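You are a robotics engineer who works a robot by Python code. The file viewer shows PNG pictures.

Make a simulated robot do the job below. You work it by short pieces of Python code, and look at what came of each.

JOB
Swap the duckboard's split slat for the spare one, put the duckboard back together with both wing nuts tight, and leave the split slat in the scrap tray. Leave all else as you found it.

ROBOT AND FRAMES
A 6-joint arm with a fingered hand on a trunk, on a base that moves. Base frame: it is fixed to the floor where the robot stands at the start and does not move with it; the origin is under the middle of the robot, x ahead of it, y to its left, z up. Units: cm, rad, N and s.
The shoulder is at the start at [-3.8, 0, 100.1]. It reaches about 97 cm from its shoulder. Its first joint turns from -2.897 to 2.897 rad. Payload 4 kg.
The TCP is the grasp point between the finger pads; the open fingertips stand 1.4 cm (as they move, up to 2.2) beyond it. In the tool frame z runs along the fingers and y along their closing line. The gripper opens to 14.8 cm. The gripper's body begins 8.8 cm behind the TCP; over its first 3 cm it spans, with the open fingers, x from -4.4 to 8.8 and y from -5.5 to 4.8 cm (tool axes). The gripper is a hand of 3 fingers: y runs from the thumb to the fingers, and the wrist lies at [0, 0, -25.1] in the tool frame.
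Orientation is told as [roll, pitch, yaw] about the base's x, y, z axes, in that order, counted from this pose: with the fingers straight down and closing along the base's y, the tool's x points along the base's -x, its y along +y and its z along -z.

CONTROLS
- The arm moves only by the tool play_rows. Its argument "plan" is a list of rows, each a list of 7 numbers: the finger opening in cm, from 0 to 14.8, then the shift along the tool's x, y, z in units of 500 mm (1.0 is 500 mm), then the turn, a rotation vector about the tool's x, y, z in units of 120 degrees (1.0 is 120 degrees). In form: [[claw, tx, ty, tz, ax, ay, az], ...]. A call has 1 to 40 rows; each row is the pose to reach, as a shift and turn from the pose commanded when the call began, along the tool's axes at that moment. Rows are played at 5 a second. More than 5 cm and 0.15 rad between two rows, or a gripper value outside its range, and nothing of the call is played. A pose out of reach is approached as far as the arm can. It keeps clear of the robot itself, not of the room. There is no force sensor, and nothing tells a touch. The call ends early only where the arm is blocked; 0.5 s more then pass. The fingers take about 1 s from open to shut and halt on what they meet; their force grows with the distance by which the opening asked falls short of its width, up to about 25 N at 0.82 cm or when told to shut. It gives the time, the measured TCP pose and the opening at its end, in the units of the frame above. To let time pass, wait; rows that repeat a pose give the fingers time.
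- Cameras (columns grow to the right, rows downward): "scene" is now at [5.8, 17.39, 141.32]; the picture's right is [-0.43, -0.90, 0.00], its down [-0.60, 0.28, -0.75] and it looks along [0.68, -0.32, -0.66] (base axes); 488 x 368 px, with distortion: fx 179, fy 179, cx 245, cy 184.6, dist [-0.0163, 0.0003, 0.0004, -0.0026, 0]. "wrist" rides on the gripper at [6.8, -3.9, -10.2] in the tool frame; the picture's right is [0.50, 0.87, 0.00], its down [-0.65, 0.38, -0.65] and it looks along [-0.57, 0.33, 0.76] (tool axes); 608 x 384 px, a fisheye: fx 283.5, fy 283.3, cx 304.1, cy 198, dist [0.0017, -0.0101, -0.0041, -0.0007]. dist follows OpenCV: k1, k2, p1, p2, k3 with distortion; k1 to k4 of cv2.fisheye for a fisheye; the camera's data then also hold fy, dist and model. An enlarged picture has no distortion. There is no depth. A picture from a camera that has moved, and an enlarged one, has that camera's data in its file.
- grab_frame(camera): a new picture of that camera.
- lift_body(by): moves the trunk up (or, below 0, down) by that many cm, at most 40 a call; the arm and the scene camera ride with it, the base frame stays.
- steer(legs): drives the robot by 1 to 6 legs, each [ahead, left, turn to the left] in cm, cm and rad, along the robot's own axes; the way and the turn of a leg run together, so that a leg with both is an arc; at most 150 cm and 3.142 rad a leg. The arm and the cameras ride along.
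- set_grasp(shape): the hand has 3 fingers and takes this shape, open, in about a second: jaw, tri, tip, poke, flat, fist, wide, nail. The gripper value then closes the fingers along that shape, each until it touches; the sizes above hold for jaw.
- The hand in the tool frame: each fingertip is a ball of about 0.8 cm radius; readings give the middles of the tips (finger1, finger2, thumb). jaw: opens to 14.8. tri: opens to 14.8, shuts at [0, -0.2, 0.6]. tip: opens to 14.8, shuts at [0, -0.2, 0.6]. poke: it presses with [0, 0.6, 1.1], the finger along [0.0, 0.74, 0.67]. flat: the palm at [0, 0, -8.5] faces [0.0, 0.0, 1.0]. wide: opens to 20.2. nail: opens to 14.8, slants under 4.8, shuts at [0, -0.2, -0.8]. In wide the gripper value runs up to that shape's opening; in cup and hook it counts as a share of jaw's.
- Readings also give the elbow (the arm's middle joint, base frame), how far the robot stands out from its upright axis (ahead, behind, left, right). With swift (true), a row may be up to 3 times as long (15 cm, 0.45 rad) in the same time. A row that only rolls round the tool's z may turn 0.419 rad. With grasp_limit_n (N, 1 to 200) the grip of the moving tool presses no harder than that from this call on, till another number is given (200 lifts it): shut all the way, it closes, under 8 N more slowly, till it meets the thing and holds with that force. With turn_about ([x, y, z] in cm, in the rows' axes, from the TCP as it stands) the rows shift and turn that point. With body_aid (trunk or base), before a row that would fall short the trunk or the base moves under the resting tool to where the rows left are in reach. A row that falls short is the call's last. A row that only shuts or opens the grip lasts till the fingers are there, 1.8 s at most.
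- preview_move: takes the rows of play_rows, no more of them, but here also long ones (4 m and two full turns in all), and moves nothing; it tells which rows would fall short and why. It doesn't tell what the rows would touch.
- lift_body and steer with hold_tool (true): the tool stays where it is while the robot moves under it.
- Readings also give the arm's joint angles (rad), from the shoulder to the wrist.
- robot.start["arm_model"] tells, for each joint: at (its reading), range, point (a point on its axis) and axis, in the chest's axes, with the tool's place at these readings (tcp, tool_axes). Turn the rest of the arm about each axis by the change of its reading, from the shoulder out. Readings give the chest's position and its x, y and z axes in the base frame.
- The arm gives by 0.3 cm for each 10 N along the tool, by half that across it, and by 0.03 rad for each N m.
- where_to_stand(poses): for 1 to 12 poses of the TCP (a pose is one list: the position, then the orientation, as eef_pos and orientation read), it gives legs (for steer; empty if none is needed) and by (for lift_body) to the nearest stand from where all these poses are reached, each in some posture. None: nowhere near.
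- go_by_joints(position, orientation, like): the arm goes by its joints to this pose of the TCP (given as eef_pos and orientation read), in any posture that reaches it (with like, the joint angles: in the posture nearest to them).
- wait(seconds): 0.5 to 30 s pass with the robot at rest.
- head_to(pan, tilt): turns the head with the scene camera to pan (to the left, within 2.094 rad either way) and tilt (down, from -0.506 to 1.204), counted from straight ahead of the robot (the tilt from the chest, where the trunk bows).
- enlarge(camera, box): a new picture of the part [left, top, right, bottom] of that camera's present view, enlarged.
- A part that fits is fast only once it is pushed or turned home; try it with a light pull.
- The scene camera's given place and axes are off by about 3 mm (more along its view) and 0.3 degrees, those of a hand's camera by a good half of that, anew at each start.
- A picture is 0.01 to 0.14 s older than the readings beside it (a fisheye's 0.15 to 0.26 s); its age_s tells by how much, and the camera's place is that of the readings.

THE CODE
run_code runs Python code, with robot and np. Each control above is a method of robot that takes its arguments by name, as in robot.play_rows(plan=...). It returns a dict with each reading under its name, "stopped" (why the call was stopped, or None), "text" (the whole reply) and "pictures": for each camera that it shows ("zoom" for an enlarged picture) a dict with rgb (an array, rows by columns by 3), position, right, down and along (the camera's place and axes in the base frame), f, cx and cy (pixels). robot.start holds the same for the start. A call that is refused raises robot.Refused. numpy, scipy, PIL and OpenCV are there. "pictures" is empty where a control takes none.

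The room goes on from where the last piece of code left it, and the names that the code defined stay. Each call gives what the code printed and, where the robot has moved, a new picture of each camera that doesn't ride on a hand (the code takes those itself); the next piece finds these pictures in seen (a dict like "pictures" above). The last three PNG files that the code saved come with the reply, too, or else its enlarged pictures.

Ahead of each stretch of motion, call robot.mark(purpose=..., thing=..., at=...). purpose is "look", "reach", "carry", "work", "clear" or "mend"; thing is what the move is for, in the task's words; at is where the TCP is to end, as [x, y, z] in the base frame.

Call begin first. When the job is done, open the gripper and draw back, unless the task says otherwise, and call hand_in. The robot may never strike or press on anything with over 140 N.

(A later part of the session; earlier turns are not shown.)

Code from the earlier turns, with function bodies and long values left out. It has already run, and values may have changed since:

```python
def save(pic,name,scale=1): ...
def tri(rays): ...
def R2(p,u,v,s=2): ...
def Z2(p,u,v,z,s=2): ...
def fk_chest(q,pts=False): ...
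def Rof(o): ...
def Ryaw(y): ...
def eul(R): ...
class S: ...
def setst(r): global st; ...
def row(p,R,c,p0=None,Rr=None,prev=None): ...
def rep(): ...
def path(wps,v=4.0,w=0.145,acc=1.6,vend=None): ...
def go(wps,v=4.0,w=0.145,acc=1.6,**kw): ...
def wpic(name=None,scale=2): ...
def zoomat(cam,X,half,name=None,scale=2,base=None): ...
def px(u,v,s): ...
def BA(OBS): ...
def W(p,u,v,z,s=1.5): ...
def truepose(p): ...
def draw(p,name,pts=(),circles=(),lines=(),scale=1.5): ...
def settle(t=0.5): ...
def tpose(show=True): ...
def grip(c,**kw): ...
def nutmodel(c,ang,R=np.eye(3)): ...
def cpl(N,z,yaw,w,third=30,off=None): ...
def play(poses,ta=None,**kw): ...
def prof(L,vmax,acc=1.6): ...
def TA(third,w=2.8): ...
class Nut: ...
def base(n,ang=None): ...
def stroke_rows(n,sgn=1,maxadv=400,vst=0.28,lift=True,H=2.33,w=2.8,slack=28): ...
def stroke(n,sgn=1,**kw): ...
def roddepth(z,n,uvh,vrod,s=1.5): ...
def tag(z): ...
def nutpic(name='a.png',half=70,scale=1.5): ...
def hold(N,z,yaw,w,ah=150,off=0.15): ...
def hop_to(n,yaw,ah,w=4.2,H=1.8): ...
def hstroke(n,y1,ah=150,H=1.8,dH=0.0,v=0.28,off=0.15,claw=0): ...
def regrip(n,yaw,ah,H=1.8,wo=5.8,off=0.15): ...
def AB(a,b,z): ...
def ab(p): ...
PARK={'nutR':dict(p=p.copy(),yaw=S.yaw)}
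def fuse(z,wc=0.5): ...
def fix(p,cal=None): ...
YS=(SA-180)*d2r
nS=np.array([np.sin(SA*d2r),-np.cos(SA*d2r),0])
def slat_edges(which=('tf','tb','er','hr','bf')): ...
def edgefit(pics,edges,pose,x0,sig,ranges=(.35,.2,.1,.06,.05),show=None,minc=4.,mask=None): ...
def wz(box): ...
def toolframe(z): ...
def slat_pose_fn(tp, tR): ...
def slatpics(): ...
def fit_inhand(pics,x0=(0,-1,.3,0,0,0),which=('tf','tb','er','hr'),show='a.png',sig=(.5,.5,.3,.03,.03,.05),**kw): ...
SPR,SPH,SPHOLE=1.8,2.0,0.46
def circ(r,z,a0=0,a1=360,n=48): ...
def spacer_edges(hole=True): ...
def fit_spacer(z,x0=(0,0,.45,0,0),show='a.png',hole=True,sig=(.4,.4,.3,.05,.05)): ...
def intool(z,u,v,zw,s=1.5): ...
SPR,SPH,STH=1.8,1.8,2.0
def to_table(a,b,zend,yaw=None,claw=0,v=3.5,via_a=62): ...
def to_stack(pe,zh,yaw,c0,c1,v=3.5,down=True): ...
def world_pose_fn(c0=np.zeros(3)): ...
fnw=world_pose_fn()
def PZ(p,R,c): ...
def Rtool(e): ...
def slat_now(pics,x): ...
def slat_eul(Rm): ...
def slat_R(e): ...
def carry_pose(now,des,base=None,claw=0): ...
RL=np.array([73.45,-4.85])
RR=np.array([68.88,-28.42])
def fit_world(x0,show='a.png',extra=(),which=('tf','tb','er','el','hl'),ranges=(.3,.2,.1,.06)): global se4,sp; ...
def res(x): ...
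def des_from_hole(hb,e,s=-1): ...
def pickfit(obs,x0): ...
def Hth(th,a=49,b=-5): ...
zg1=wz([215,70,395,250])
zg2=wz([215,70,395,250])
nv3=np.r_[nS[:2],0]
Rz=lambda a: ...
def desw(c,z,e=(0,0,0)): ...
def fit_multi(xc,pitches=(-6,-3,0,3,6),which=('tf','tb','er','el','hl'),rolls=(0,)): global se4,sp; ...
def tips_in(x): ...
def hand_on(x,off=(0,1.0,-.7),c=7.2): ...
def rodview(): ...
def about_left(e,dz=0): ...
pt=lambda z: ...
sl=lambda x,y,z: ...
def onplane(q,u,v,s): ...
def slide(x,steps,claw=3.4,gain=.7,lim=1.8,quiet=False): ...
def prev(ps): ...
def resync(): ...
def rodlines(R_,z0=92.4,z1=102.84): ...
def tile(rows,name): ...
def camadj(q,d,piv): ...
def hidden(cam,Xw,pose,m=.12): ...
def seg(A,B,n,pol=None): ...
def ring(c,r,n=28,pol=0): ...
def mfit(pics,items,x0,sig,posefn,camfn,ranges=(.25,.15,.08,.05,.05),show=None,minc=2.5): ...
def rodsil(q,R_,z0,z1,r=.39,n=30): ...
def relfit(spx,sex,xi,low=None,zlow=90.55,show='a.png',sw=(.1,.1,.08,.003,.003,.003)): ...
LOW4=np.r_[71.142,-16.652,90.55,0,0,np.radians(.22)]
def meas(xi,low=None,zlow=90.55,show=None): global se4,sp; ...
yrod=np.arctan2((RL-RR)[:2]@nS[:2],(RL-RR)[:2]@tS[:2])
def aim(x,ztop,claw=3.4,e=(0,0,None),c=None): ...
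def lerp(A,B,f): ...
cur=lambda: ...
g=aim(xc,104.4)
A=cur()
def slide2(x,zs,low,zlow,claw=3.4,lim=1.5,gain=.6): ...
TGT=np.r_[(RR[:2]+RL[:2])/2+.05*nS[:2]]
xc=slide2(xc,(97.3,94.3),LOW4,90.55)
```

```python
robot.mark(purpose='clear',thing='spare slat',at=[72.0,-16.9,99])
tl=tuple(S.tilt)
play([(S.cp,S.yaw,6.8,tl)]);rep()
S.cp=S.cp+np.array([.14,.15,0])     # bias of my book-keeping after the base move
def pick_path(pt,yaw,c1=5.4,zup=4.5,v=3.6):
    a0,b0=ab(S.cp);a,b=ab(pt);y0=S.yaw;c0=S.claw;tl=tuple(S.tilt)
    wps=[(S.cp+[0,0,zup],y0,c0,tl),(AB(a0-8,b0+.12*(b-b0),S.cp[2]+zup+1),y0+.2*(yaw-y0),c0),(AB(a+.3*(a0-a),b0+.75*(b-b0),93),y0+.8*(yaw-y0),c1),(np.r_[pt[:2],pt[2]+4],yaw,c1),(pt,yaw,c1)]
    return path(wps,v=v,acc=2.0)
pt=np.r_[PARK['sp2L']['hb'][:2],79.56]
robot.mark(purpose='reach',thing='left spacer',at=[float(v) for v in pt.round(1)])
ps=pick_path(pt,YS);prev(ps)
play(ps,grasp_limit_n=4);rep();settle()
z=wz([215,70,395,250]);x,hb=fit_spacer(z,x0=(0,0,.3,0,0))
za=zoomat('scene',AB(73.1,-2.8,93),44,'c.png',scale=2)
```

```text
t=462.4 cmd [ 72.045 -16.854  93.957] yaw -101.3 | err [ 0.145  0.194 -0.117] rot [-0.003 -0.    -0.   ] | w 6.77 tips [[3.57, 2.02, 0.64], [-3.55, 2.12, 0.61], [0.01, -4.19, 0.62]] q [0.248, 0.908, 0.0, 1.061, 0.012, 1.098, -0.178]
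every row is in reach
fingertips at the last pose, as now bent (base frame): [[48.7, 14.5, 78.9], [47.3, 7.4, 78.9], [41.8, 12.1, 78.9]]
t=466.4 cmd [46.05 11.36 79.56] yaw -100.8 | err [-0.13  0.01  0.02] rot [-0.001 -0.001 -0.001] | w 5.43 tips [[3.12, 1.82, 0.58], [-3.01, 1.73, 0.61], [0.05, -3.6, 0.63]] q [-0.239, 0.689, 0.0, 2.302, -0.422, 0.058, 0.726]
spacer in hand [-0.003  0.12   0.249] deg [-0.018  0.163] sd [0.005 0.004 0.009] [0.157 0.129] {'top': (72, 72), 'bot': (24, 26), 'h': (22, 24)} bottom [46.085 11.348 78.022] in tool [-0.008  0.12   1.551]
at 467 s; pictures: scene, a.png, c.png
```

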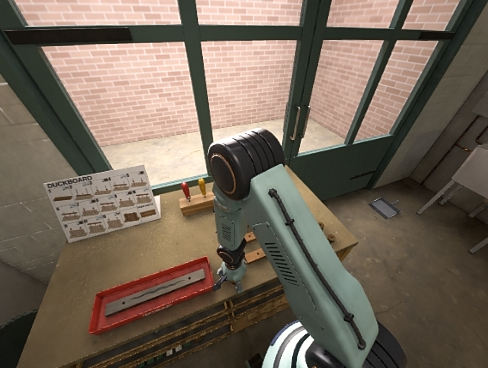

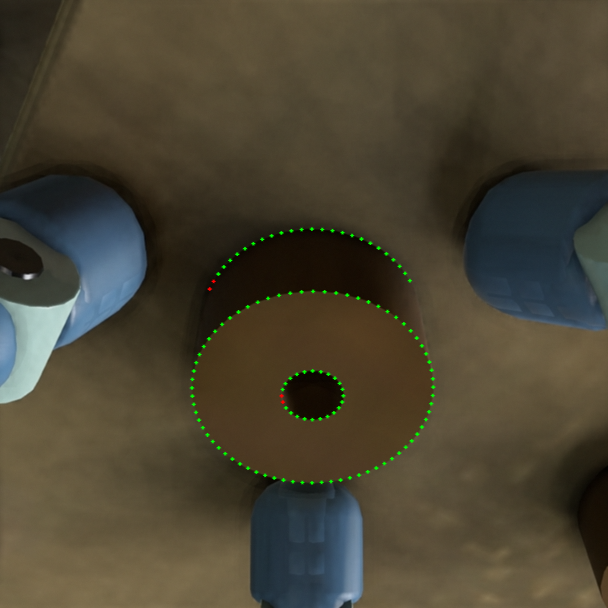

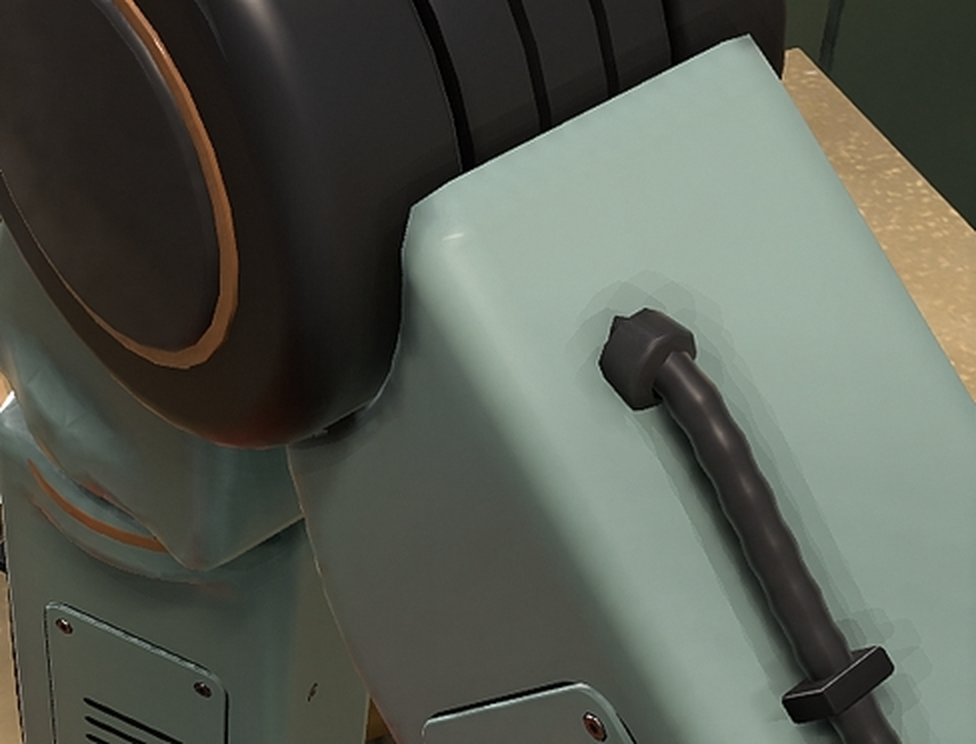

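```python
SPE=dict(top=ring((0,0,0),SPR*.995,72),h=ring((0,0,0),SPHOLE,24))
th=np.radians(np.linspace(-95,35,26));SPE['bot']=dict(P=np.stack([SPR*.995*np.cos(th),SPR*.995*np.sin(th),0*th-SPH],1),D=np.stack([-np.sin(th),np.cos(th),0*th],1),N=None)
def spacer_vs_rod(z,R_,zsl,x0=(0,0,.3,0,0),show='a.png',z2=None):
    """spacer in the hand against the rod and the slat below, in one wrist picture"""
    tp,tR=toolframe(z);q=fix(z);f6=slat_pose_fn(tp,tR);s_=-1 if R_[1]<-15 else 1
    def posefn(x):
        return dict(sp=f6(np.r_[x[:5],0]),rod=(np.r_[x[5:7],0],np.eye(3)),low=fnw(np.r_[(RR[:2]+RL[:2])/2+x[5:7]+x[7:9],zsl+x[9],0,0,yrod]))
    zt_=min(102.3,zsl+.55*(tp[2]-zsl)-1.2)
    it=[(0,'sp',k,SPE[k]) for k in SPE]+[(0,'rod',k,E) for k,E in rodsil(q,R_,zsl+.6,zt_).items()]
    th=np.radians(np.linspace(-125,65,16));U=np.stack([np.cos(th),np.sin(th),0*th],1)
    it+=[(0,'low','h',dict(P=np.array([12.*s_,0,0])+.495*U,D=np.stack([-U[:,1],U[:,0],0*th],1),N=U,small=True,metal=True))]
    lo,hi=(-17.6,-7) if s_<0 else (7,17.6)
    it+=[(0,'low','tf',seg((lo,-2,0),(hi,-2,0),40,(0,1,0))),(0,'low','tb',seg((lo,2,0),(hi,2,0),40))]
    x,sd,info=mfit([z],it,np.r_[x0,0,0,0,0,0],[.4,.4,.3,.05,.05,.25,.25,.07,.07,.08],posefn,lambda x,j:q,show=show,minc=1.5,ranges=(.3,.2,.1,.06,.05))
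    p0,Rm=posefn(x)['sp'];hb=p0+Rm@[0,0,-SPH];e=hb[:2]-R_[:2]-x[5:7]
    print('in hand',x[:3],np.degrees(x[3:5]),'rod seen at',x[5:7],'slat off',x[7:10],info);print(' hole bottom - rod',e,'z',hb[2].round(2));return x,e,hb
for zz,R_ in ((zg1,RR),(zg2,RL)): spacer_vs_rod(zz,R_,94.35,show=None)
def take_spacer(x):
    pc=S.cp+S.cR@np.r_[x[:2],0]*.8
    play([(pc,S.yaw,4.6),(pc,S.yaw,4.6)],grasp_limit_n=4);grip(0,grasp_limit_n=4);settle(.6);rep()
def over_rod(R_,zh=105.2,yaw=None,claw=0,v=3.4):
    yaw=S.yaw if yaw is None else yaw
    a0,b0=ab(S.cp);pe=np.r_[R_[:2],zh];a,b=ab(pe);y0=S.yaw
    wps=[(AB(a0,b0,S.cp[2]+4.5),y0,claw),(AB(min(60,a0+.42*(a-a0)),b0+.4*(b-b0),99.5),y0+.5*(yaw-y0),claw),(AB(a-5,b0+.88*(b-b0),zh+.9),y0+.93*(yaw-y0),claw),(pe,yaw,claw)]
    return path(wps,v=v,acc=2.4)
take_spacer(x)
robot.mark(purpose='carry',thing='left spacer',at=[float(RL[0]),float(RL[1]),95.9])
play(over_rod(RL));rep();settle()
z=wz([215,70,395,250]);x,e,hb=spacer_vs_rod(z,RL,94.35)
save(z,'c.png',1.5)
```

```text
in hand [-0.212  0.076  0.29 ] [-0.631  0.105] rod seen at [ 0.048 -0.17 ] slat off [ 0.047  0.09  -0.102] {'w.sp.top': (47, 47), 'w.sp.h': (21, 24), 'w.sp.bot': (13, 13), 'w.rod.l': (30, 30), 'w.rod.r': (30, 30), 'w.low.h': (14, 16), 'w.low.tf': (25, 25), 'w.low.tb': (25, 28)}
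 hole bottom - rod [-0.103 -0.001] z 104.21
in hand [-0.074  0.057  0.335] [-0.679  0.623] rod seen at [-0.099 -0.182] slat off [-0.123  0.042 -0.104] {'w.sp.top': (48, 48), 'w.sp.h': (22, 24), 'w.sp.bot': (16, 16), 'w.rod.l': (30, 30), 'w.rod.r': (29, 30), 'w.low.h': (14, 16), 'w.low.tf': (24, 24), 'w.low.tb': (24, 26)}
 hole bottom - rod [0.068 0.155] z 104.31
t=468.9 cmd [46.144 11.34  79.56 ] yaw -100.8 | err [-0.154  0.1   -0.04 ] rot [-0.001 -0.001  0.   ] | w 3.32 tips [[2.02, 1.21, 0.49], [-2.02, 1.2, 0.39], [-0.01, -2.32, 0.48]] q [-0.239, 0.691, 0.0, 2.3, -0.421, 0.058, 0.723]
t=469.5 cmd [46.144 11.34  79.56 ] yaw -100.8 | err [-0.154  0.1   -0.04 ] rot [-0.001 -0.001  0.   ] | w 3.29 tips [[1.98, 1.17, 0.64], [-2.02, 1.2, 0.39], [-0.01, -2.32, 0.48]] q [-0.239, 0.691, 0.0, 2.3, -0.421, 0.058, 0.723]
t=473.0 cmd [ 73.45  -4.85 105.2 ] yaw -100.8 | err [-0.11  0.06  0.  ] rot [-0.001  0.     0.   ] | w 3.27 tips [[1.99, 1.22, 0.51], [-2.16, 1.14, 0.64], [-0.01, -2.32, 0.48]] q [0.07, 0.698, 0.0, 1.129, 0.009, 1.216, -0.007]
in hand [-0.09   0.127  0.275] [-0.126 -0.425] rod seen at [-0.062 -0.05 ] slat off [-0.07   0.088 -0.059] {'w.sp.top': (57, 59), 'w.sp.h': (21, 24), 'w.sp.bot': (19, 19), 'w.rod.l': (30, 30), 'w.rod.r': (30, 30), 'w.low.h': (14, 15), 'w.low.tf': (23, 23), 'w.low.tb': (18, 23)}
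 hole bottom - rod [ 0.141 -0.035] z 103.63
at 474 s; pictures: scene, a.png, c.png
```

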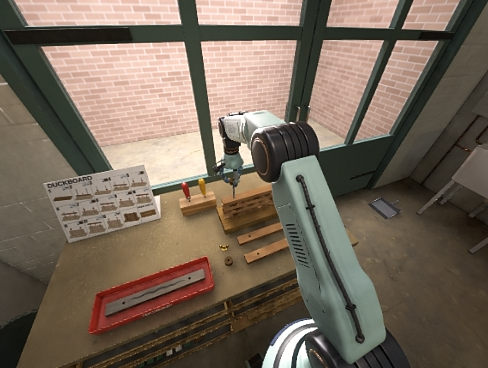

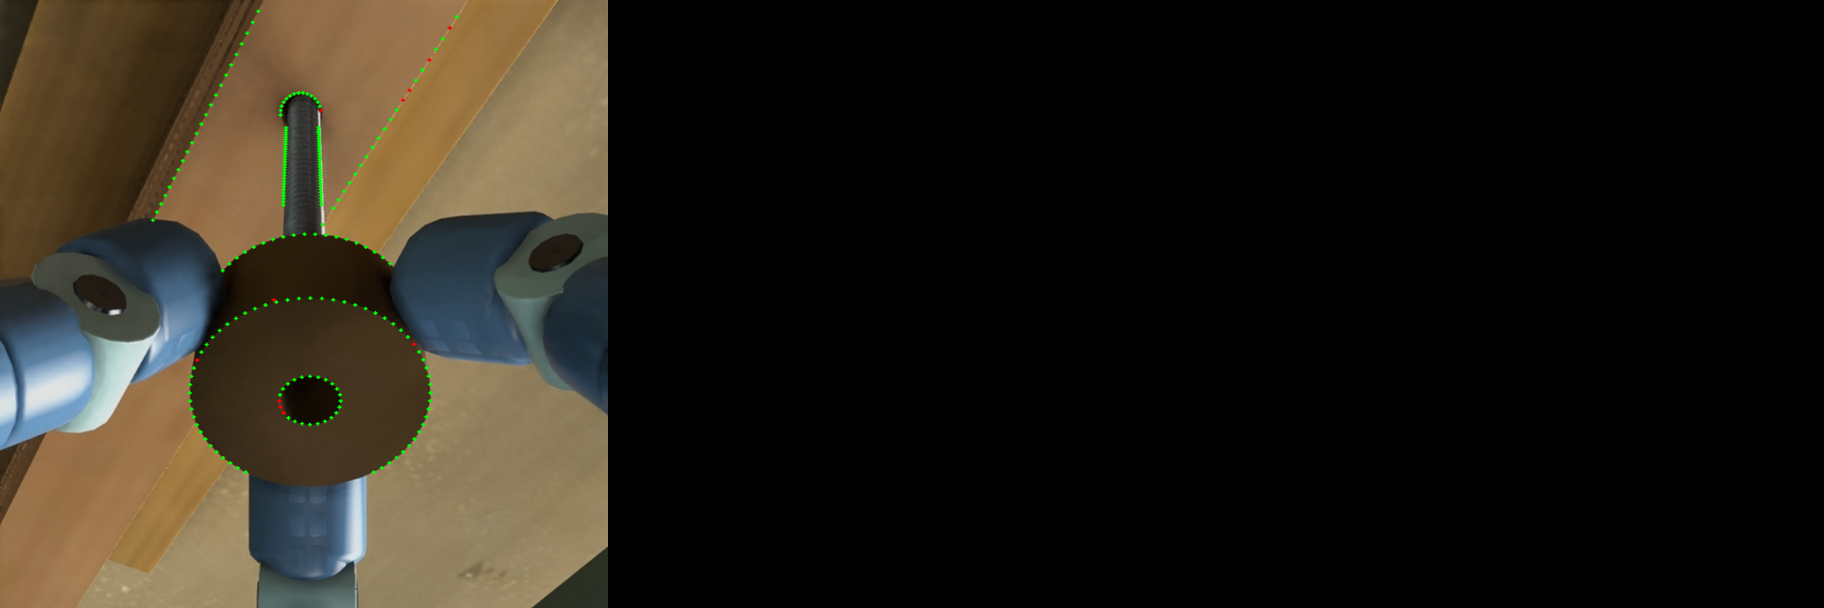

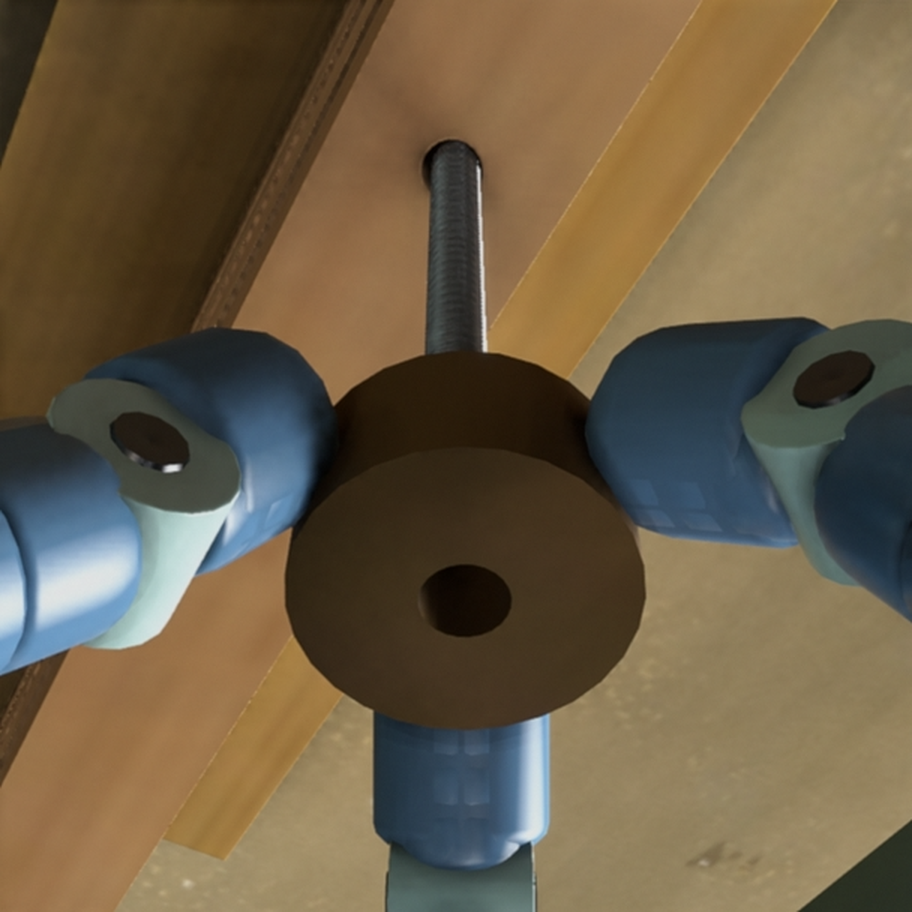

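```python
def thread_spacer(R_,x,e,hb,zsl):
    pc=S.cp.copy();pc[:2]+=-e+np.array([-.01,.03]);dz=pc[2]-hb[2]
    play([(np.r_[pc[:2],zb+dz],S.yaw,0) for zb in ((hb[2]+103.1)/2,103.1,102.7,102.3)]);rep();settle()
    z=wz([215,70,395,250]);x2,e2,hb2=spacer_vs_rod(z,R_,zsl,x0=x[:5],show=None);save(z,'c.png',1.2)
    ok=hb2[2]<102.55 and abs(x2[2]-x[2])<.15 and S.p[2]-S.cp[2]<.22;print('on the rod' if ok else 'NOT ON');return ok,x2,e2,dz
ok,x2,e2,dz=thread_spacer(RL,x,e,hb,94.35)
```

```text
t=474.7 cmd [ 73.299  -4.785 103.872] yaw -100.8 | err [ 0.001  0.115 -0.102] rot [-0.001 -0.001  0.   ] | w 3.27 tips [[1.99, 1.22, 0.51], [-2.16, 1.14, 0.64], [-0.01, -2.32, 0.48]] q [0.068, 0.705, 0.0, 1.155, 0.007, 1.182, -0.007]
in hand [-0.09   0.127  0.275] [-0.144 -0.439] rod seen at [-0.109 -0.031] slat off [-0.049  0.084  0.11 ] {'w.sp.top': (57, 59), 'w.sp.h': (21, 24), 'w.sp.bot': (19, 20), 'w.rod.l': (30, 30), 'w.rod.r': (25, 30), 'w.low.h': (15, 16), 'w.low.tf': (21, 21), 'w.low.tb': (21, 24)}
 hole bottom - rod [0.036 0.006] z 102.41
on the rod
at 475 s; pictures: scene, c.png
```

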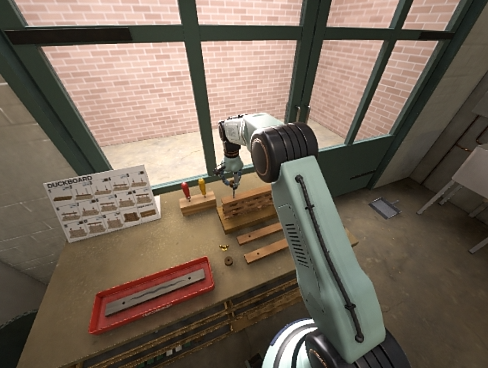

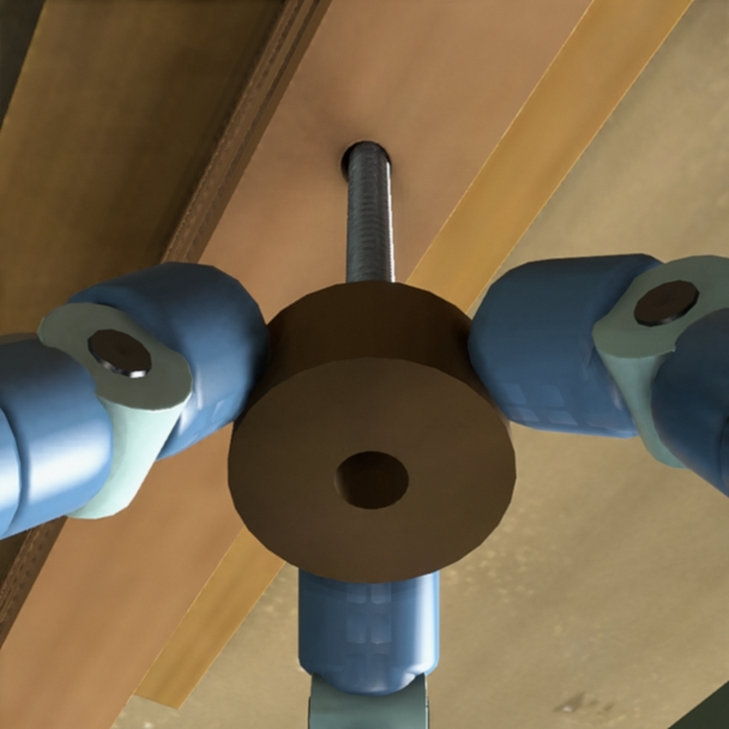

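```python
def seat_spacer(zsl,name):
    pc=S.cp.copy();play(path([(np.r_[pc[:2],zsl+1.58],S.yaw,0)],v=1.5,acc=2.4));rep()
    robot.mark(purpose='clear',thing=name,at=[float(pc[0]),float(pc[1]),105.2])
    play([(S.cp,S.yaw,5.3)]);settle();rep()
    z=wz([215,70,395,250]);save(z,'c.png',1.2);fit_spacer(z,x0=(0,0,.3,0,0),hole=False,show=None)
seat_spacer(94.33,'left spacer')
pt=np.r_[PARK['sp2R']['hb'][:2],79.56]
robot.mark(purpose='reach',thing='right spacer',at=[float(v) for v in pt.round(1)])
ps=pick_path(pt,YS,zup=105.2-S.cp[2]);prev(ps)
play(ps);rep();settle()
z=wz([215,70,395,250]);x,hb=fit_spacer(z,x0=(0,0,.3,0,0))
za=zoomat('scene',AB(73.1,-2.8,93),44,'d.png',scale=2)
```

```text
t=477.3 cmd [73.299 -4.785 95.91 ] yaw -100.8 | err [0.011 0.135 0.02 ] rot [-0.001 -0.001  0.   ] | w 3.26 tips [[1.91, 1.2, 0.61], [-1.97, 1.22, 0.51], [-0.01, -2.32, 0.48]] q [0.068, 0.794, 0.0, 1.225, 0.009, 1.023, -0.007]
t=478.9 cmd [73.299 -4.785 95.91 ] yaw -100.8 | err [0.011 0.135 0.01 ] rot [-0.001 -0.001  0.   ] | w 5.46 tips [[3.02, 1.92, 0.64], [-2.97, 1.85, 0.6], [0.02, -3.42, 0.48]] q [0.068, 0.794, 0.0, 1.225, 0.007, 1.023, -0.005]
spacer in hand [-0.067  0.09   0.297] deg [-0.083  0.075] sd [0.005 0.004 0.009] [0.154 0.136] {'top': (66, 69), 'bot': (26, 26)} bottom [73.409 -4.87  94.43 ] in tool [-0.069  0.087  1.503]
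every row is in reach
fingertips at the last pose, as now bent (base frame): [[38.8, -35.3, 78.9], [37.7, -41.2, 79.0], [33.1, -37.3, 79.1]]
t=483.7 cmd [ 36.542 -37.884  79.56 ] yaw -100.8 | err [-0.322 -0.006  0.09 ] rot [-0.001 -0.001  0.   ] | w 5.52 tips [[3.02, 1.92, 0.64], [-2.97, 1.85, 0.6], [-0.02, -3.57, 0.45]] q [0.929, 0.89, 0.0, 1.728, 0.178, 0.469, -1.021]
spacer in hand [0.001 0.247 0.161] deg [-0.076  0.113] sd [0.005 0.004 0.009] [0.155 0.128] {'top': (71, 71), 'bot': (25, 26), 'h': (22, 24)} bottom [ 36.655 -37.927  77.967] in tool [-0.002  0.245  1.639]
at 484 s; pictures: scene, c.png, a.png, d.png
```

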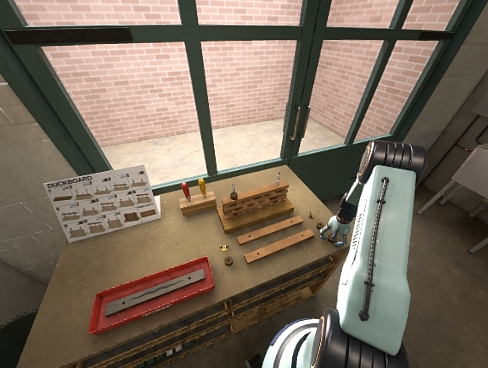

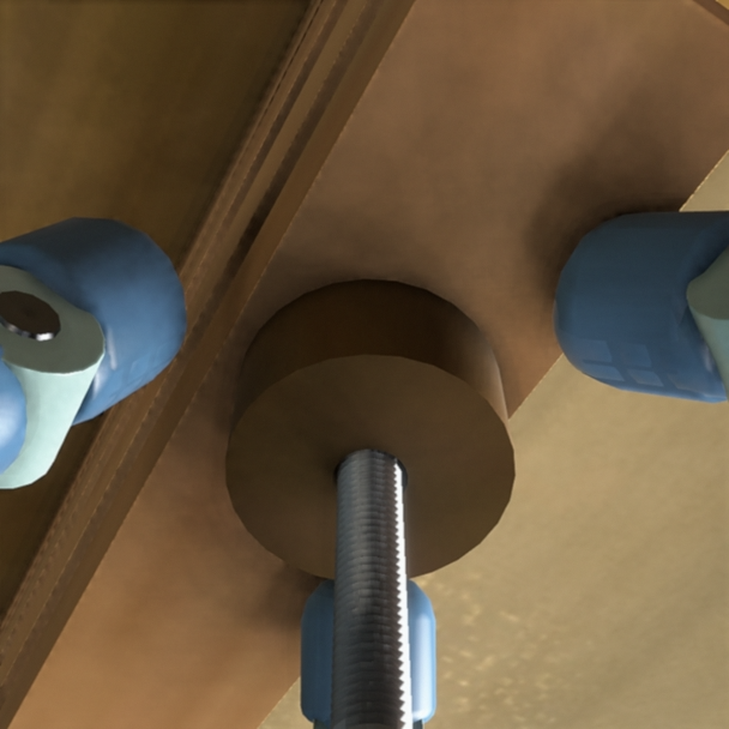

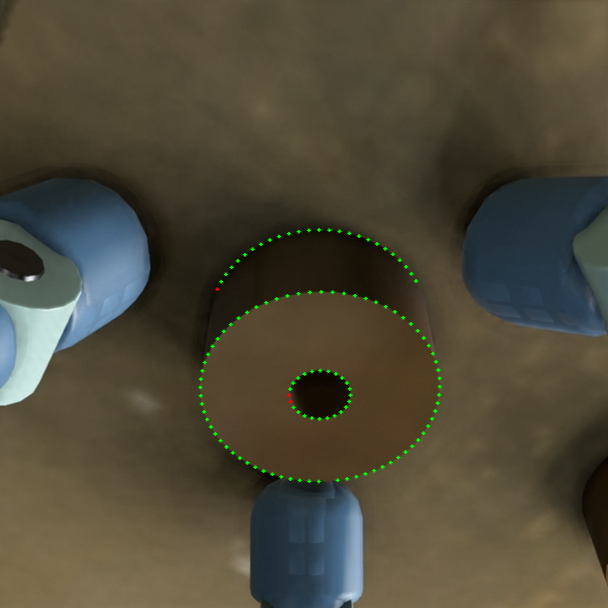

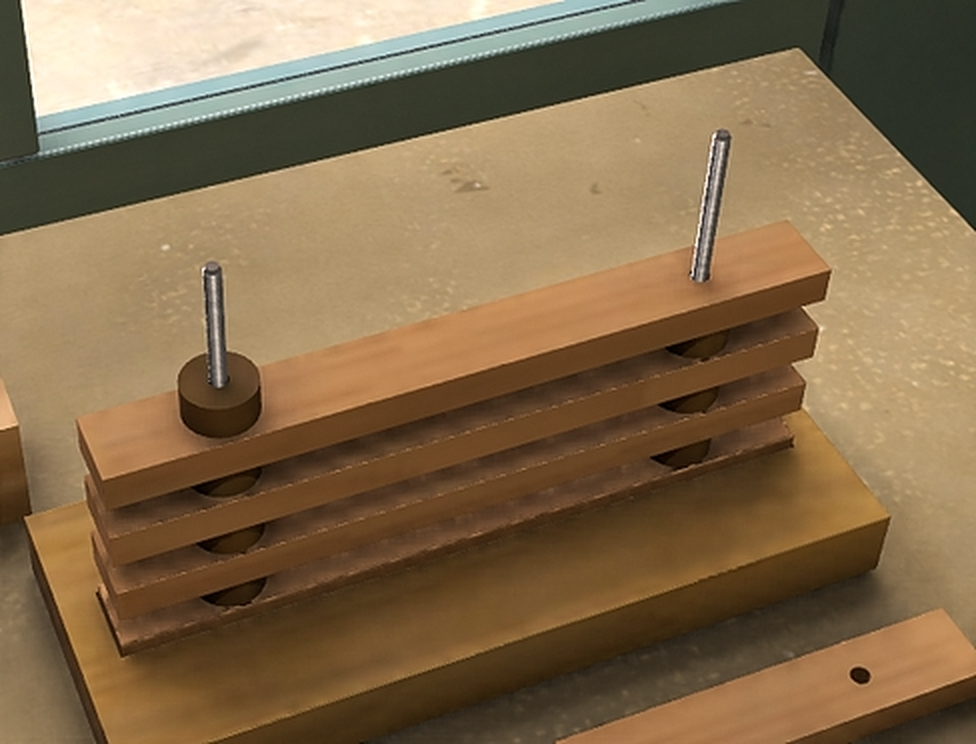

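```python
S_z=S.cp[2]
pc=S.cp+S.cR@np.r_[x[:2],0]*.8+[0,0,-.08]
play([(pc,S.yaw,4.6),(pc,S.yaw,4.6)],grasp_limit_n=4);grip(0,grasp_limit_n=4);settle(.6);rep()
robot.mark(purpose='carry',thing='right spacer',at=[float(RR[0]),float(RR[1]),95.9])
ps=over_rod(RR);prev(ps);play(ps);rep();settle()
z=wz([215,70,395,250]);x,e,hb=spacer_vs_rod(z,RR,94.35,show=None)
save(z,'c.png',1.2)
```

```text
t=486.2 cmd [ 36.736 -37.919  79.48 ] yaw -100.8 | err [-0.206 -0.031  0.11 ] rot [-0.001 -0.001  0.   ] | w 3.07 tips [[2.01, 1.19, 0.55], [-2.05, 1.17, 0.59], [0.01, -2.24, 0.68]] q [0.925, 0.894, 0.0, 1.723, 0.178, 0.471, -1.016]
t=486.8 cmd [ 36.736 -37.919  79.48 ] yaw -100.8 | err [-0.206 -0.041  0.12 ] rot [-0.001 -0.001  0.   ] | w 3.07 tips [[2.01, 1.19, 0.55], [-2.05, 1.17, 0.59], [0.0, -2.18, 0.61]] q [0.925, 0.894, 0.0, 1.723, 0.178, 0.471, -1.016]
every row is in reach
fingertips at the last pose, as now bent (base frame): [[70.3, -26.7, 104.6], [69.6, -30.6, 104.6], [66.6, -28.0, 104.6]]
t=490.6 cmd [ 68.88 -28.42 105.2 ] yaw -100.8 | err [-0.03  0.07  0.09] rot [-0.001  0.     0.   ] | w 3.02 tips [[2.01, 1.19, 0.55], [-2.05, 1.17, 0.59], [0.0, -2.18, 0.61]] q [0.442, 0.874, 0.0, 0.805, 0.044, 1.374, -0.384]
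in hand [-0.133  0.073  0.301] [ 0.296 -0.734] rod seen at [-0.003 -0.045] slat off [-0.026  0.103 -0.005] {'w.sp.top': (57, 58), 'w.sp.h': (20, 24), 'w.sp.bot': (18, 18), 'w.rod.l': (30, 30), 'w.rod.r': (30, 30), 'w.low.h': (16, 16), 'w.low.tf': (22, 22), 'w.low.tb': (13, 25)}
 hole bottom - rod [ 0.043 -0.027] z 103.77
at 491 s; pictures: scene, c.png
```

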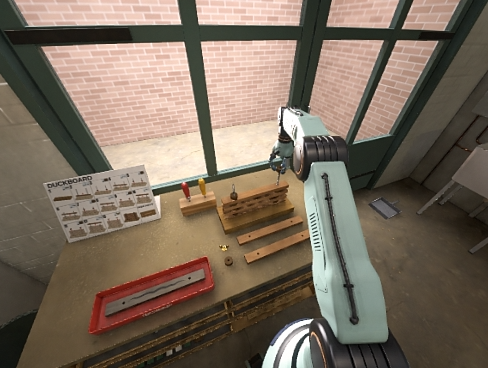

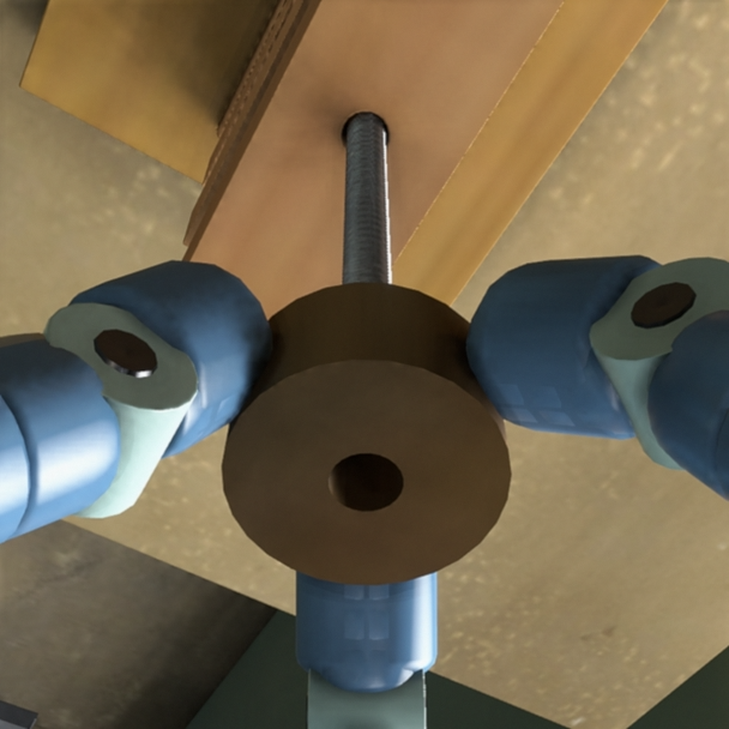

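```python
ok,x2,e2,dz=thread_spacer(RR,x,e,hb,94.35)
if ok:
    seat_spacer(94.33,'right spacer')
    xg=PARK['slat2']['xw'].copy();xg[2]=80;xg[3]=xg[4]=0
    g=hand_on(xg,(0,.97,-.45))
    robot.mark(purpose='reach',thing='second slat',at=[float(v) for v in g[0].round(1)])
    ps=pick_path(g[0],g[1],c1=7.0,zup=105.2-S.cp[2]);prev(ps)
    play(ps,grasp_limit_n=8);rep();settle()
    xs=fit_multi(xg,pitches=(0,));tips_in(xs)
    za=zoomat('scene',AB(73.1,-2.8,93),44,'d.png',scale=2)
```

```text
t=492.2 cmd [ 68.827 -28.363 103.727] yaw -100.8 | err [-0.197  0.073 -0.077] rot [-0.001 -0.001  0.   ] | w 2.95 tips [[2.01, 1.19, 0.55], [-2.05, 1.17, 0.59], [0.0, -2.18, 0.61]] q [0.442, 0.876, 0.0, 0.845, 0.044, 1.332, -0.386]
in hand [-0.097  0.093  0.278] [-0.408  0.6  ] rod seen at [-0.021 -0.117] slat off [-0.04   0.097 -0.131] {'w.sp.top': (58, 59), 'w.sp.h': (21, 24), 'w.sp.bot': (19, 19), 'w.rod.l': (30, 30), 'w.rod.r': (30, 30), 'w.low.h': (16, 16), 'w.low.tf': (21, 21), 'w.low.tb': (21, 25)}
 hole bottom - rod [-0.043  0.025] z 102.22
on the rod
t=494.8 cmd [ 68.827 -28.363  95.91 ] yaw -100.8 | err [-0.097  0.173 -0.16 ] rot [-0.001 -0.001  0.   ] | w 2.8 tips [[1.8, 0.99, 0.58], [-1.84, 0.97, 0.46], [0.05, -2.1, 0.5]] q [0.436, 0.946, 0.0, 0.937, 0.047, 1.168, -0.389]
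t=496.8 cmd [ 68.827 -28.363  95.91 ] yaw -100.8 | err [-0.107  0.183 -0.14 ] rot [ 0.001 -0.001  0.   ] | w 5.4 tips [[2.97, 1.63, 0.61], [-2.87, 1.72, 0.51], [0.05, -3.41, 0.61]] q [0.438, 0.946, 0.0, 0.937, 0.047, 1.168, -0.389]
spacer in hand [-0.088  0.055  0.302] deg [-0.109  0.092] sd [0.006 0.004 0.01 ] [0.171 0.141] {'top': (66, 69), 'bot': (24, 26)} bottom [ 68.86  -28.458  94.416] in tool [-0.091  0.051  1.498]
every row is in reach
fingertips at the last pose, as now bent (base frame): [[50.2, -11.8, 78.9], [49.3, -17.7, 79.0], [44.7, -14.0, 78.9]]
t=500.7 cmd [ 48.152 -14.525  79.55 ] yaw -99.2 | err [0.108 0.085 0.01 ] rot [-0.    -0.002 -0.001] | w 6.98 tips [[3.75, 2.09, 0.61], [-3.63, 2.05, 0.46], [0.04, -4.34, 0.55]] q [0.4, 0.752, 0.0, 2.049, 0.159, 0.248, -0.515]
slat [ 47.245 -14.522  80.009] [-1.626 -0.104 -0.539] {'tf': (142, 142), 'tb': (153, 153), 'er': (9, 11), 'el': (19, 19), 'hl': (28, 28)}
 hole top [ 45.118 -26.332  79.987] bottom [ 45.063 -26.318  77.988]
 hole top [49.373 -2.712 80.03 ] bottom [49.317 -2.698 78.031]
slat in tool [-0.13  -1.079 -0.388] tips in slat [[3.94, 3.12, -0.92], [-3.44, 3.22, -0.74], [0.1, -3.24, -1.03]]
at 501 s; pictures: scene, c.png, b.png, d.png
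```

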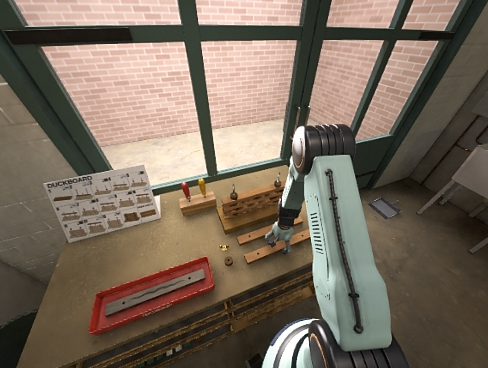

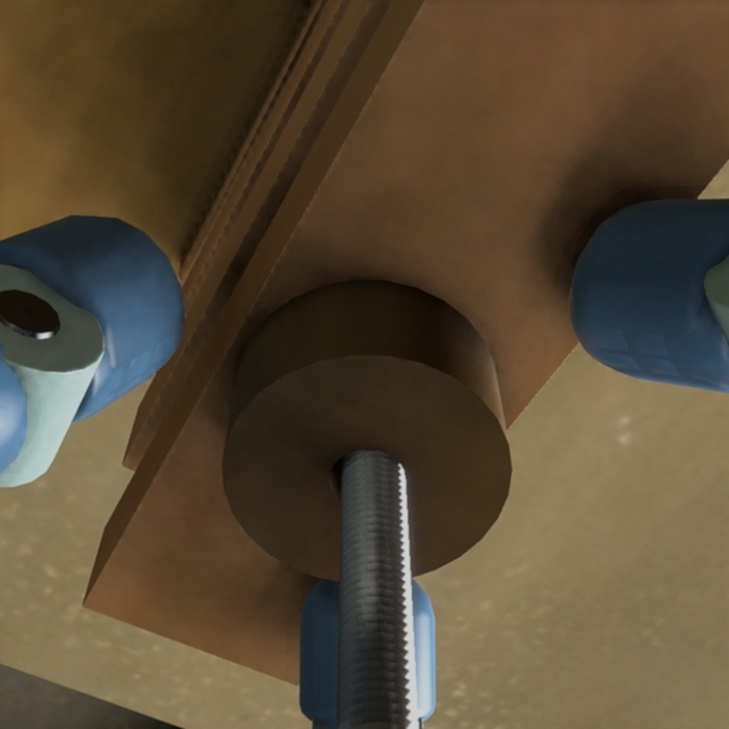

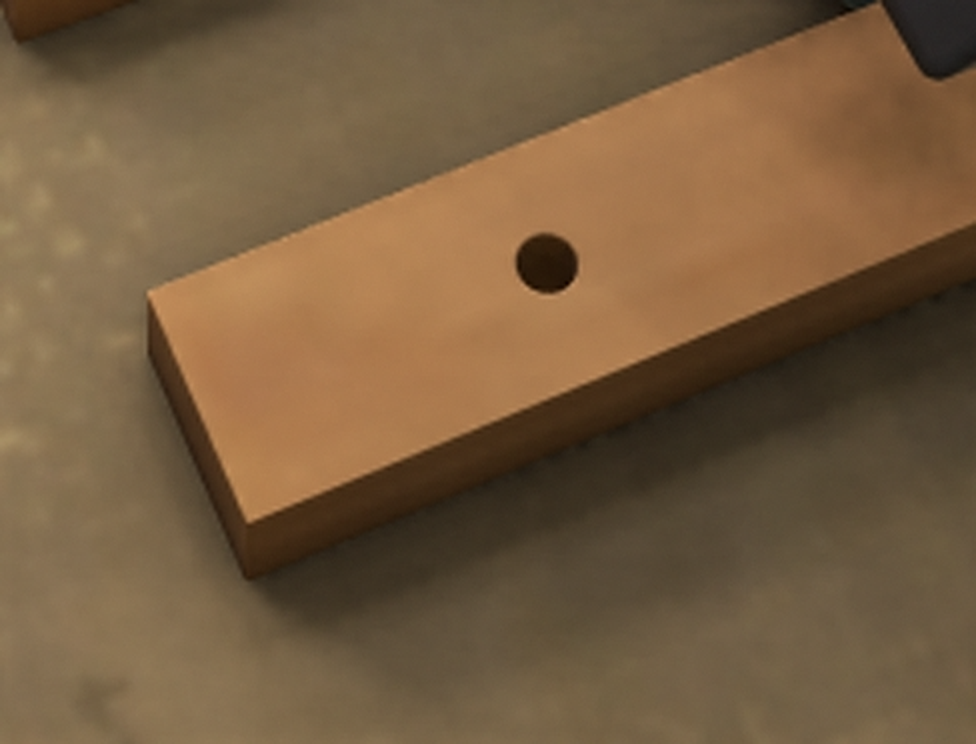

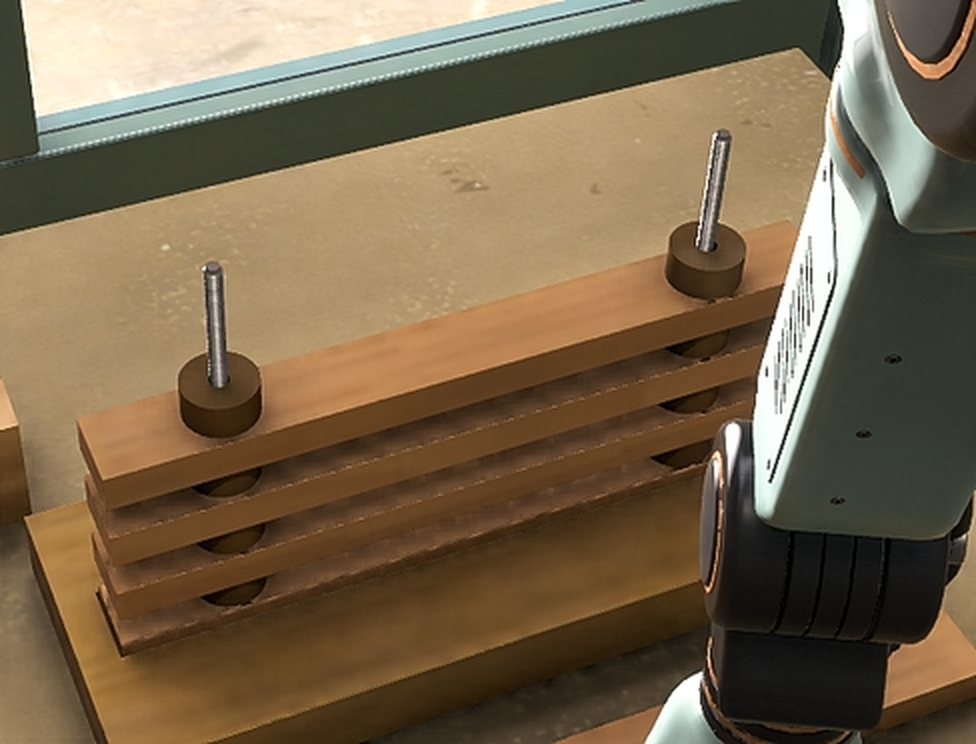

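```python
def take_slat(xs,name,zt):
    p0,Rm=fnw(xs);o=S.tR.T@(p0-S.tp);yg=hand_on(np.r_[xs[:3],0,0,xs[5]])[1]
    pc=S.cp+S.cR@np.array([o[0],o[1]+.97,0])+[0,0,np.clip(-.52-o[2],-.15,.1)]
    play([(pc,yg,6.2)],grasp_limit_n=8);rep()
    grip(3.4,grasp_limit_n=8);settle(.8);rep()
    robot.mark(purpose='carry',thing=name,at=[72.2,-16.9,zt])
    play([(pc+[0,0,dz],yg,3.4) for dz in (.2,.7,1.4,1.9)]);rep();settle()
    x0=xs.copy();x0[2]+=1.9;x0[3]=0
    x=fit_multi(x0,pitches=(-1.5,0,1.5),rolls=(0,));tips_in(x);return x
xs=take_slat(xs,'second slat',97.7)
pw=wpic('d.png')
```

```text
t=501.8 cmd [ 48.024 -14.636  79.418] yaw -100.2 | err [-0.104  0.056  0.032] rot [-0.003 -0.004  0.   ] | w 6.08 tips [[3.25, 1.86, 0.5], [-3.08, 1.77, 0.51], [-0.1, -3.86, 0.48]] q [0.407, 0.754, 0.0, 2.053, 0.168, 0.243, -0.51]
t=502.5 cmd [ 48.024 -14.636  79.418] yaw -100.2 | err [-0.114  0.066  0.052] rot [-0.003 -0.001  0.   ] | w 5.21 tips [[2.63, 1.73, 0.45], [-2.57, 1.67, 0.51], [-0.02, -3.47, 0.61]] q [0.405, 0.754, 0.0, 2.053, 0.159, 0.243, -0.503]
t=503.3 cmd [ 48.024 -14.636  79.418] yaw -100.2 | err [-0.104  0.066  0.072] rot [-0.001  0.     0.   ] | w 5.0 tips [[2.25, 1.61, 0.45], [-2.39, 1.63, 0.52], [-0.02, -3.47, 0.61]] q [0.407, 0.754, 0.0, 2.051, 0.159, 0.246, -0.503]
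t=504.4 cmd [ 48.024 -14.636  81.318] yaw -100.2 | err [-0.034  0.006  0.072] rot [-0.002 -0.003 -0.001] | w 4.87 tips [[2.39, 1.52, 0.51], [-2.39, 1.54, 0.45], [0.1, -3.6, 0.6]] q [0.408, 0.707, 0.0, 2.068, 0.148, 0.272, -0.494]
slat [ 47.072 -14.487  81.674] [ 0.15   0.81  -0.773] {'tf': (137, 137), 'tb': (146, 149), 'er': (12, 12), 'el': (19, 19), 'hl': (28, 28)}
 hole top [ 44.994 -26.305  81.843] bottom [ 44.994 -26.333  79.843]
 hole top [49.151 -2.67  81.504] bottom [49.152 -2.699 79.504]
slat in tool [ 0.015 -1.08  -0.324] tips in slat [[2.38, 2.61, -0.8], [-2.4, 2.61, -0.8], [0.1, -2.52, -0.93]]
at 505 s; pictures: scene, b.png, d.png
```

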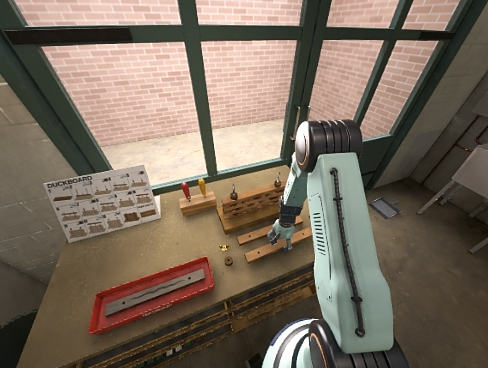

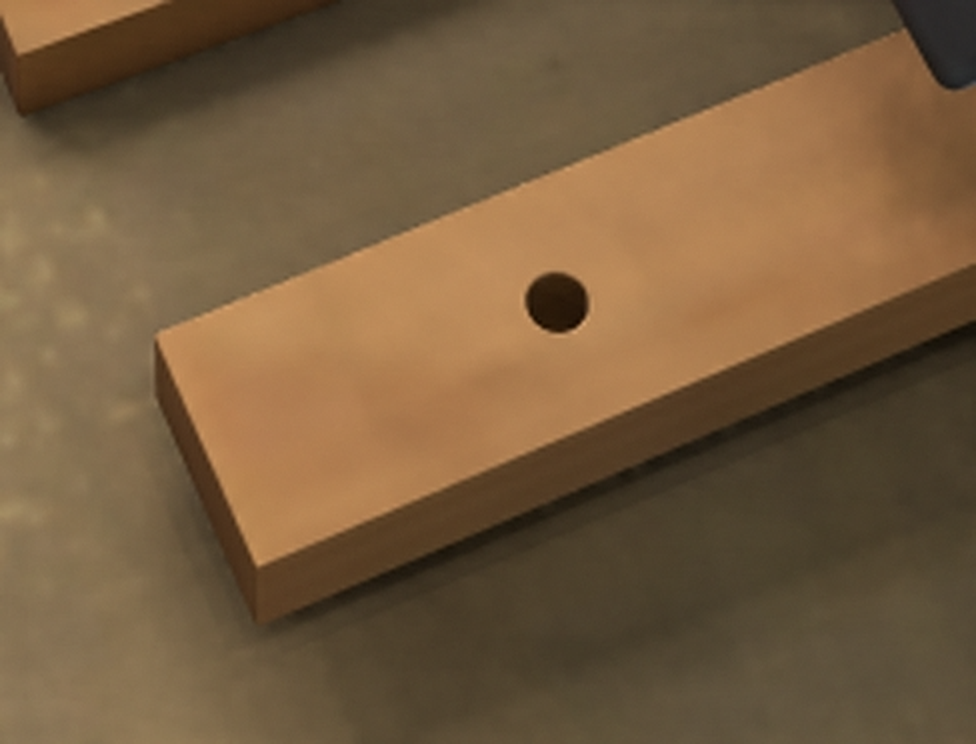

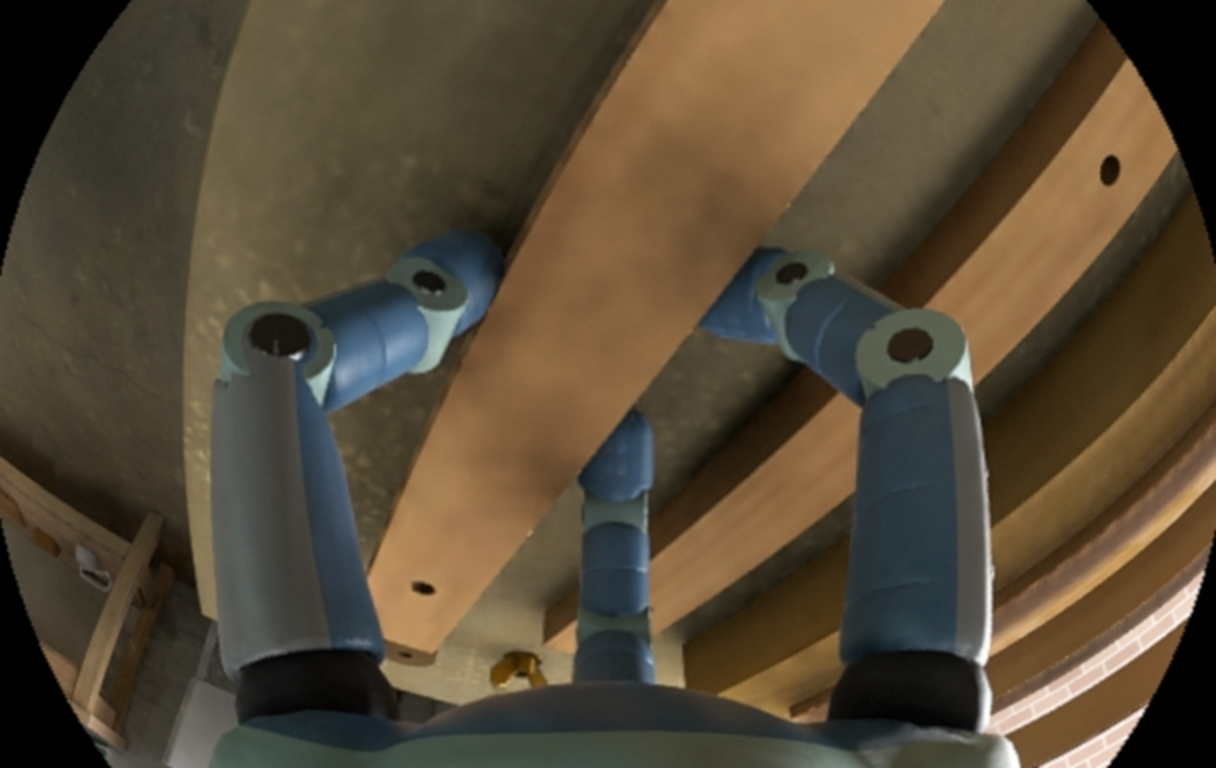

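```python
def to_hover(xs,ztop=105.9):
    hv=aim(xs,ztop);a0,b0=ab(S.cp);a,b=ab(hv[0])
    wps=[(AB(a0+.3,b0,S.cp[2]+5),S.yaw,3.4,tuple(S.tilt)),(AB(min(62.5,a0+.45*(a-a0)),b0+.55*(b-b0),100),(S.yaw+hv[1])/2,3.4,tuple((S.tilt+np.array(hv[3]))/2)),(AB(a-5.5,b,106.2),hv[1],3.4,hv[3]),(hv[0]+[0,0,.3]-nv3*1.5,hv[1],3.4,hv[3]),hv]
    ps=path(wps,v=2.9,acc=2.6);prev(ps);play(ps);rep();settle()
to_hover(xs)
xs=fit_multi(np.r_[TGT,105.9,0,0,yrod],pitches=(0,))
xc,LOW3=meas(xs,None,94.35,show='a.png')
```

```text
every row is in reach
fingertips at the last pose, as now bent (base frame): [[74.0, -14.7, 105.0], [73.1, -19.4, 105.0], [68.5, -16.1, 104.9]]
t=508.6 cmd [ 72.163 -16.804 105.543] yaw -101.2 | err [-0.013  0.034  0.007] rot [ 0.002 -0.002  0.   ] | w 4.86 tips [[2.39, 1.52, 0.51], [-2.39, 1.54, 0.45], [0.1, -3.6, 0.6]] q [0.265, 0.775, 0.0, 0.976, 0.042, 1.3, -0.201]
slat [ 71.13  -16.532 105.967] [-0.107 -0.244  0.147] {'tf': (135, 135), 'tb': (143, 144), 'er': (11, 11), 'el': (19, 19), 'hl': (28, 28)}
 hole top [ 68.861 -28.316 105.916] bottom [ 68.859 -28.307 103.916]
 hole top [ 73.398  -4.749 106.018] bottom [ 73.396  -4.74  104.018]
held [ 71.186 -16.547 105.92 ] [-0.076 -0.208  0.168] sd [0.064 0.032 0.062] [0.13 0.12 0.13]
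 wrist adj [ 0.061  0.021 -0.024] [-0.02  -0.168 -0.031] scene adj [-0.009  0.017  0.015] low [ 71.116 -16.596] 0.13
  {'w.held.tf': (89, 89), 'w.held.bf': (83, 86), 'w.held.tb': (90, 91), 'w.low.tf': (75, 75), 'w.low.er': (3, 3), 'w.held.er': (15, 15), 'w.held.hr': (26, 28), 's.held.tf': (48, 48), 's.held.bf': (48, 48), 's.held.tb': (54, 54), 's.held.el': (25, 25), 's.held.hl': (28, 28), 's.world.rodl': (27, 27), 's.world.rodr': (28, 28)}
  hole bottom - rod: n 0.013 t 0.102 z 103.88
  hole bottom - rod: n -0.010 t 0.093 z 103.96
at 509 s; pictures: scene, b.png, a.png
```

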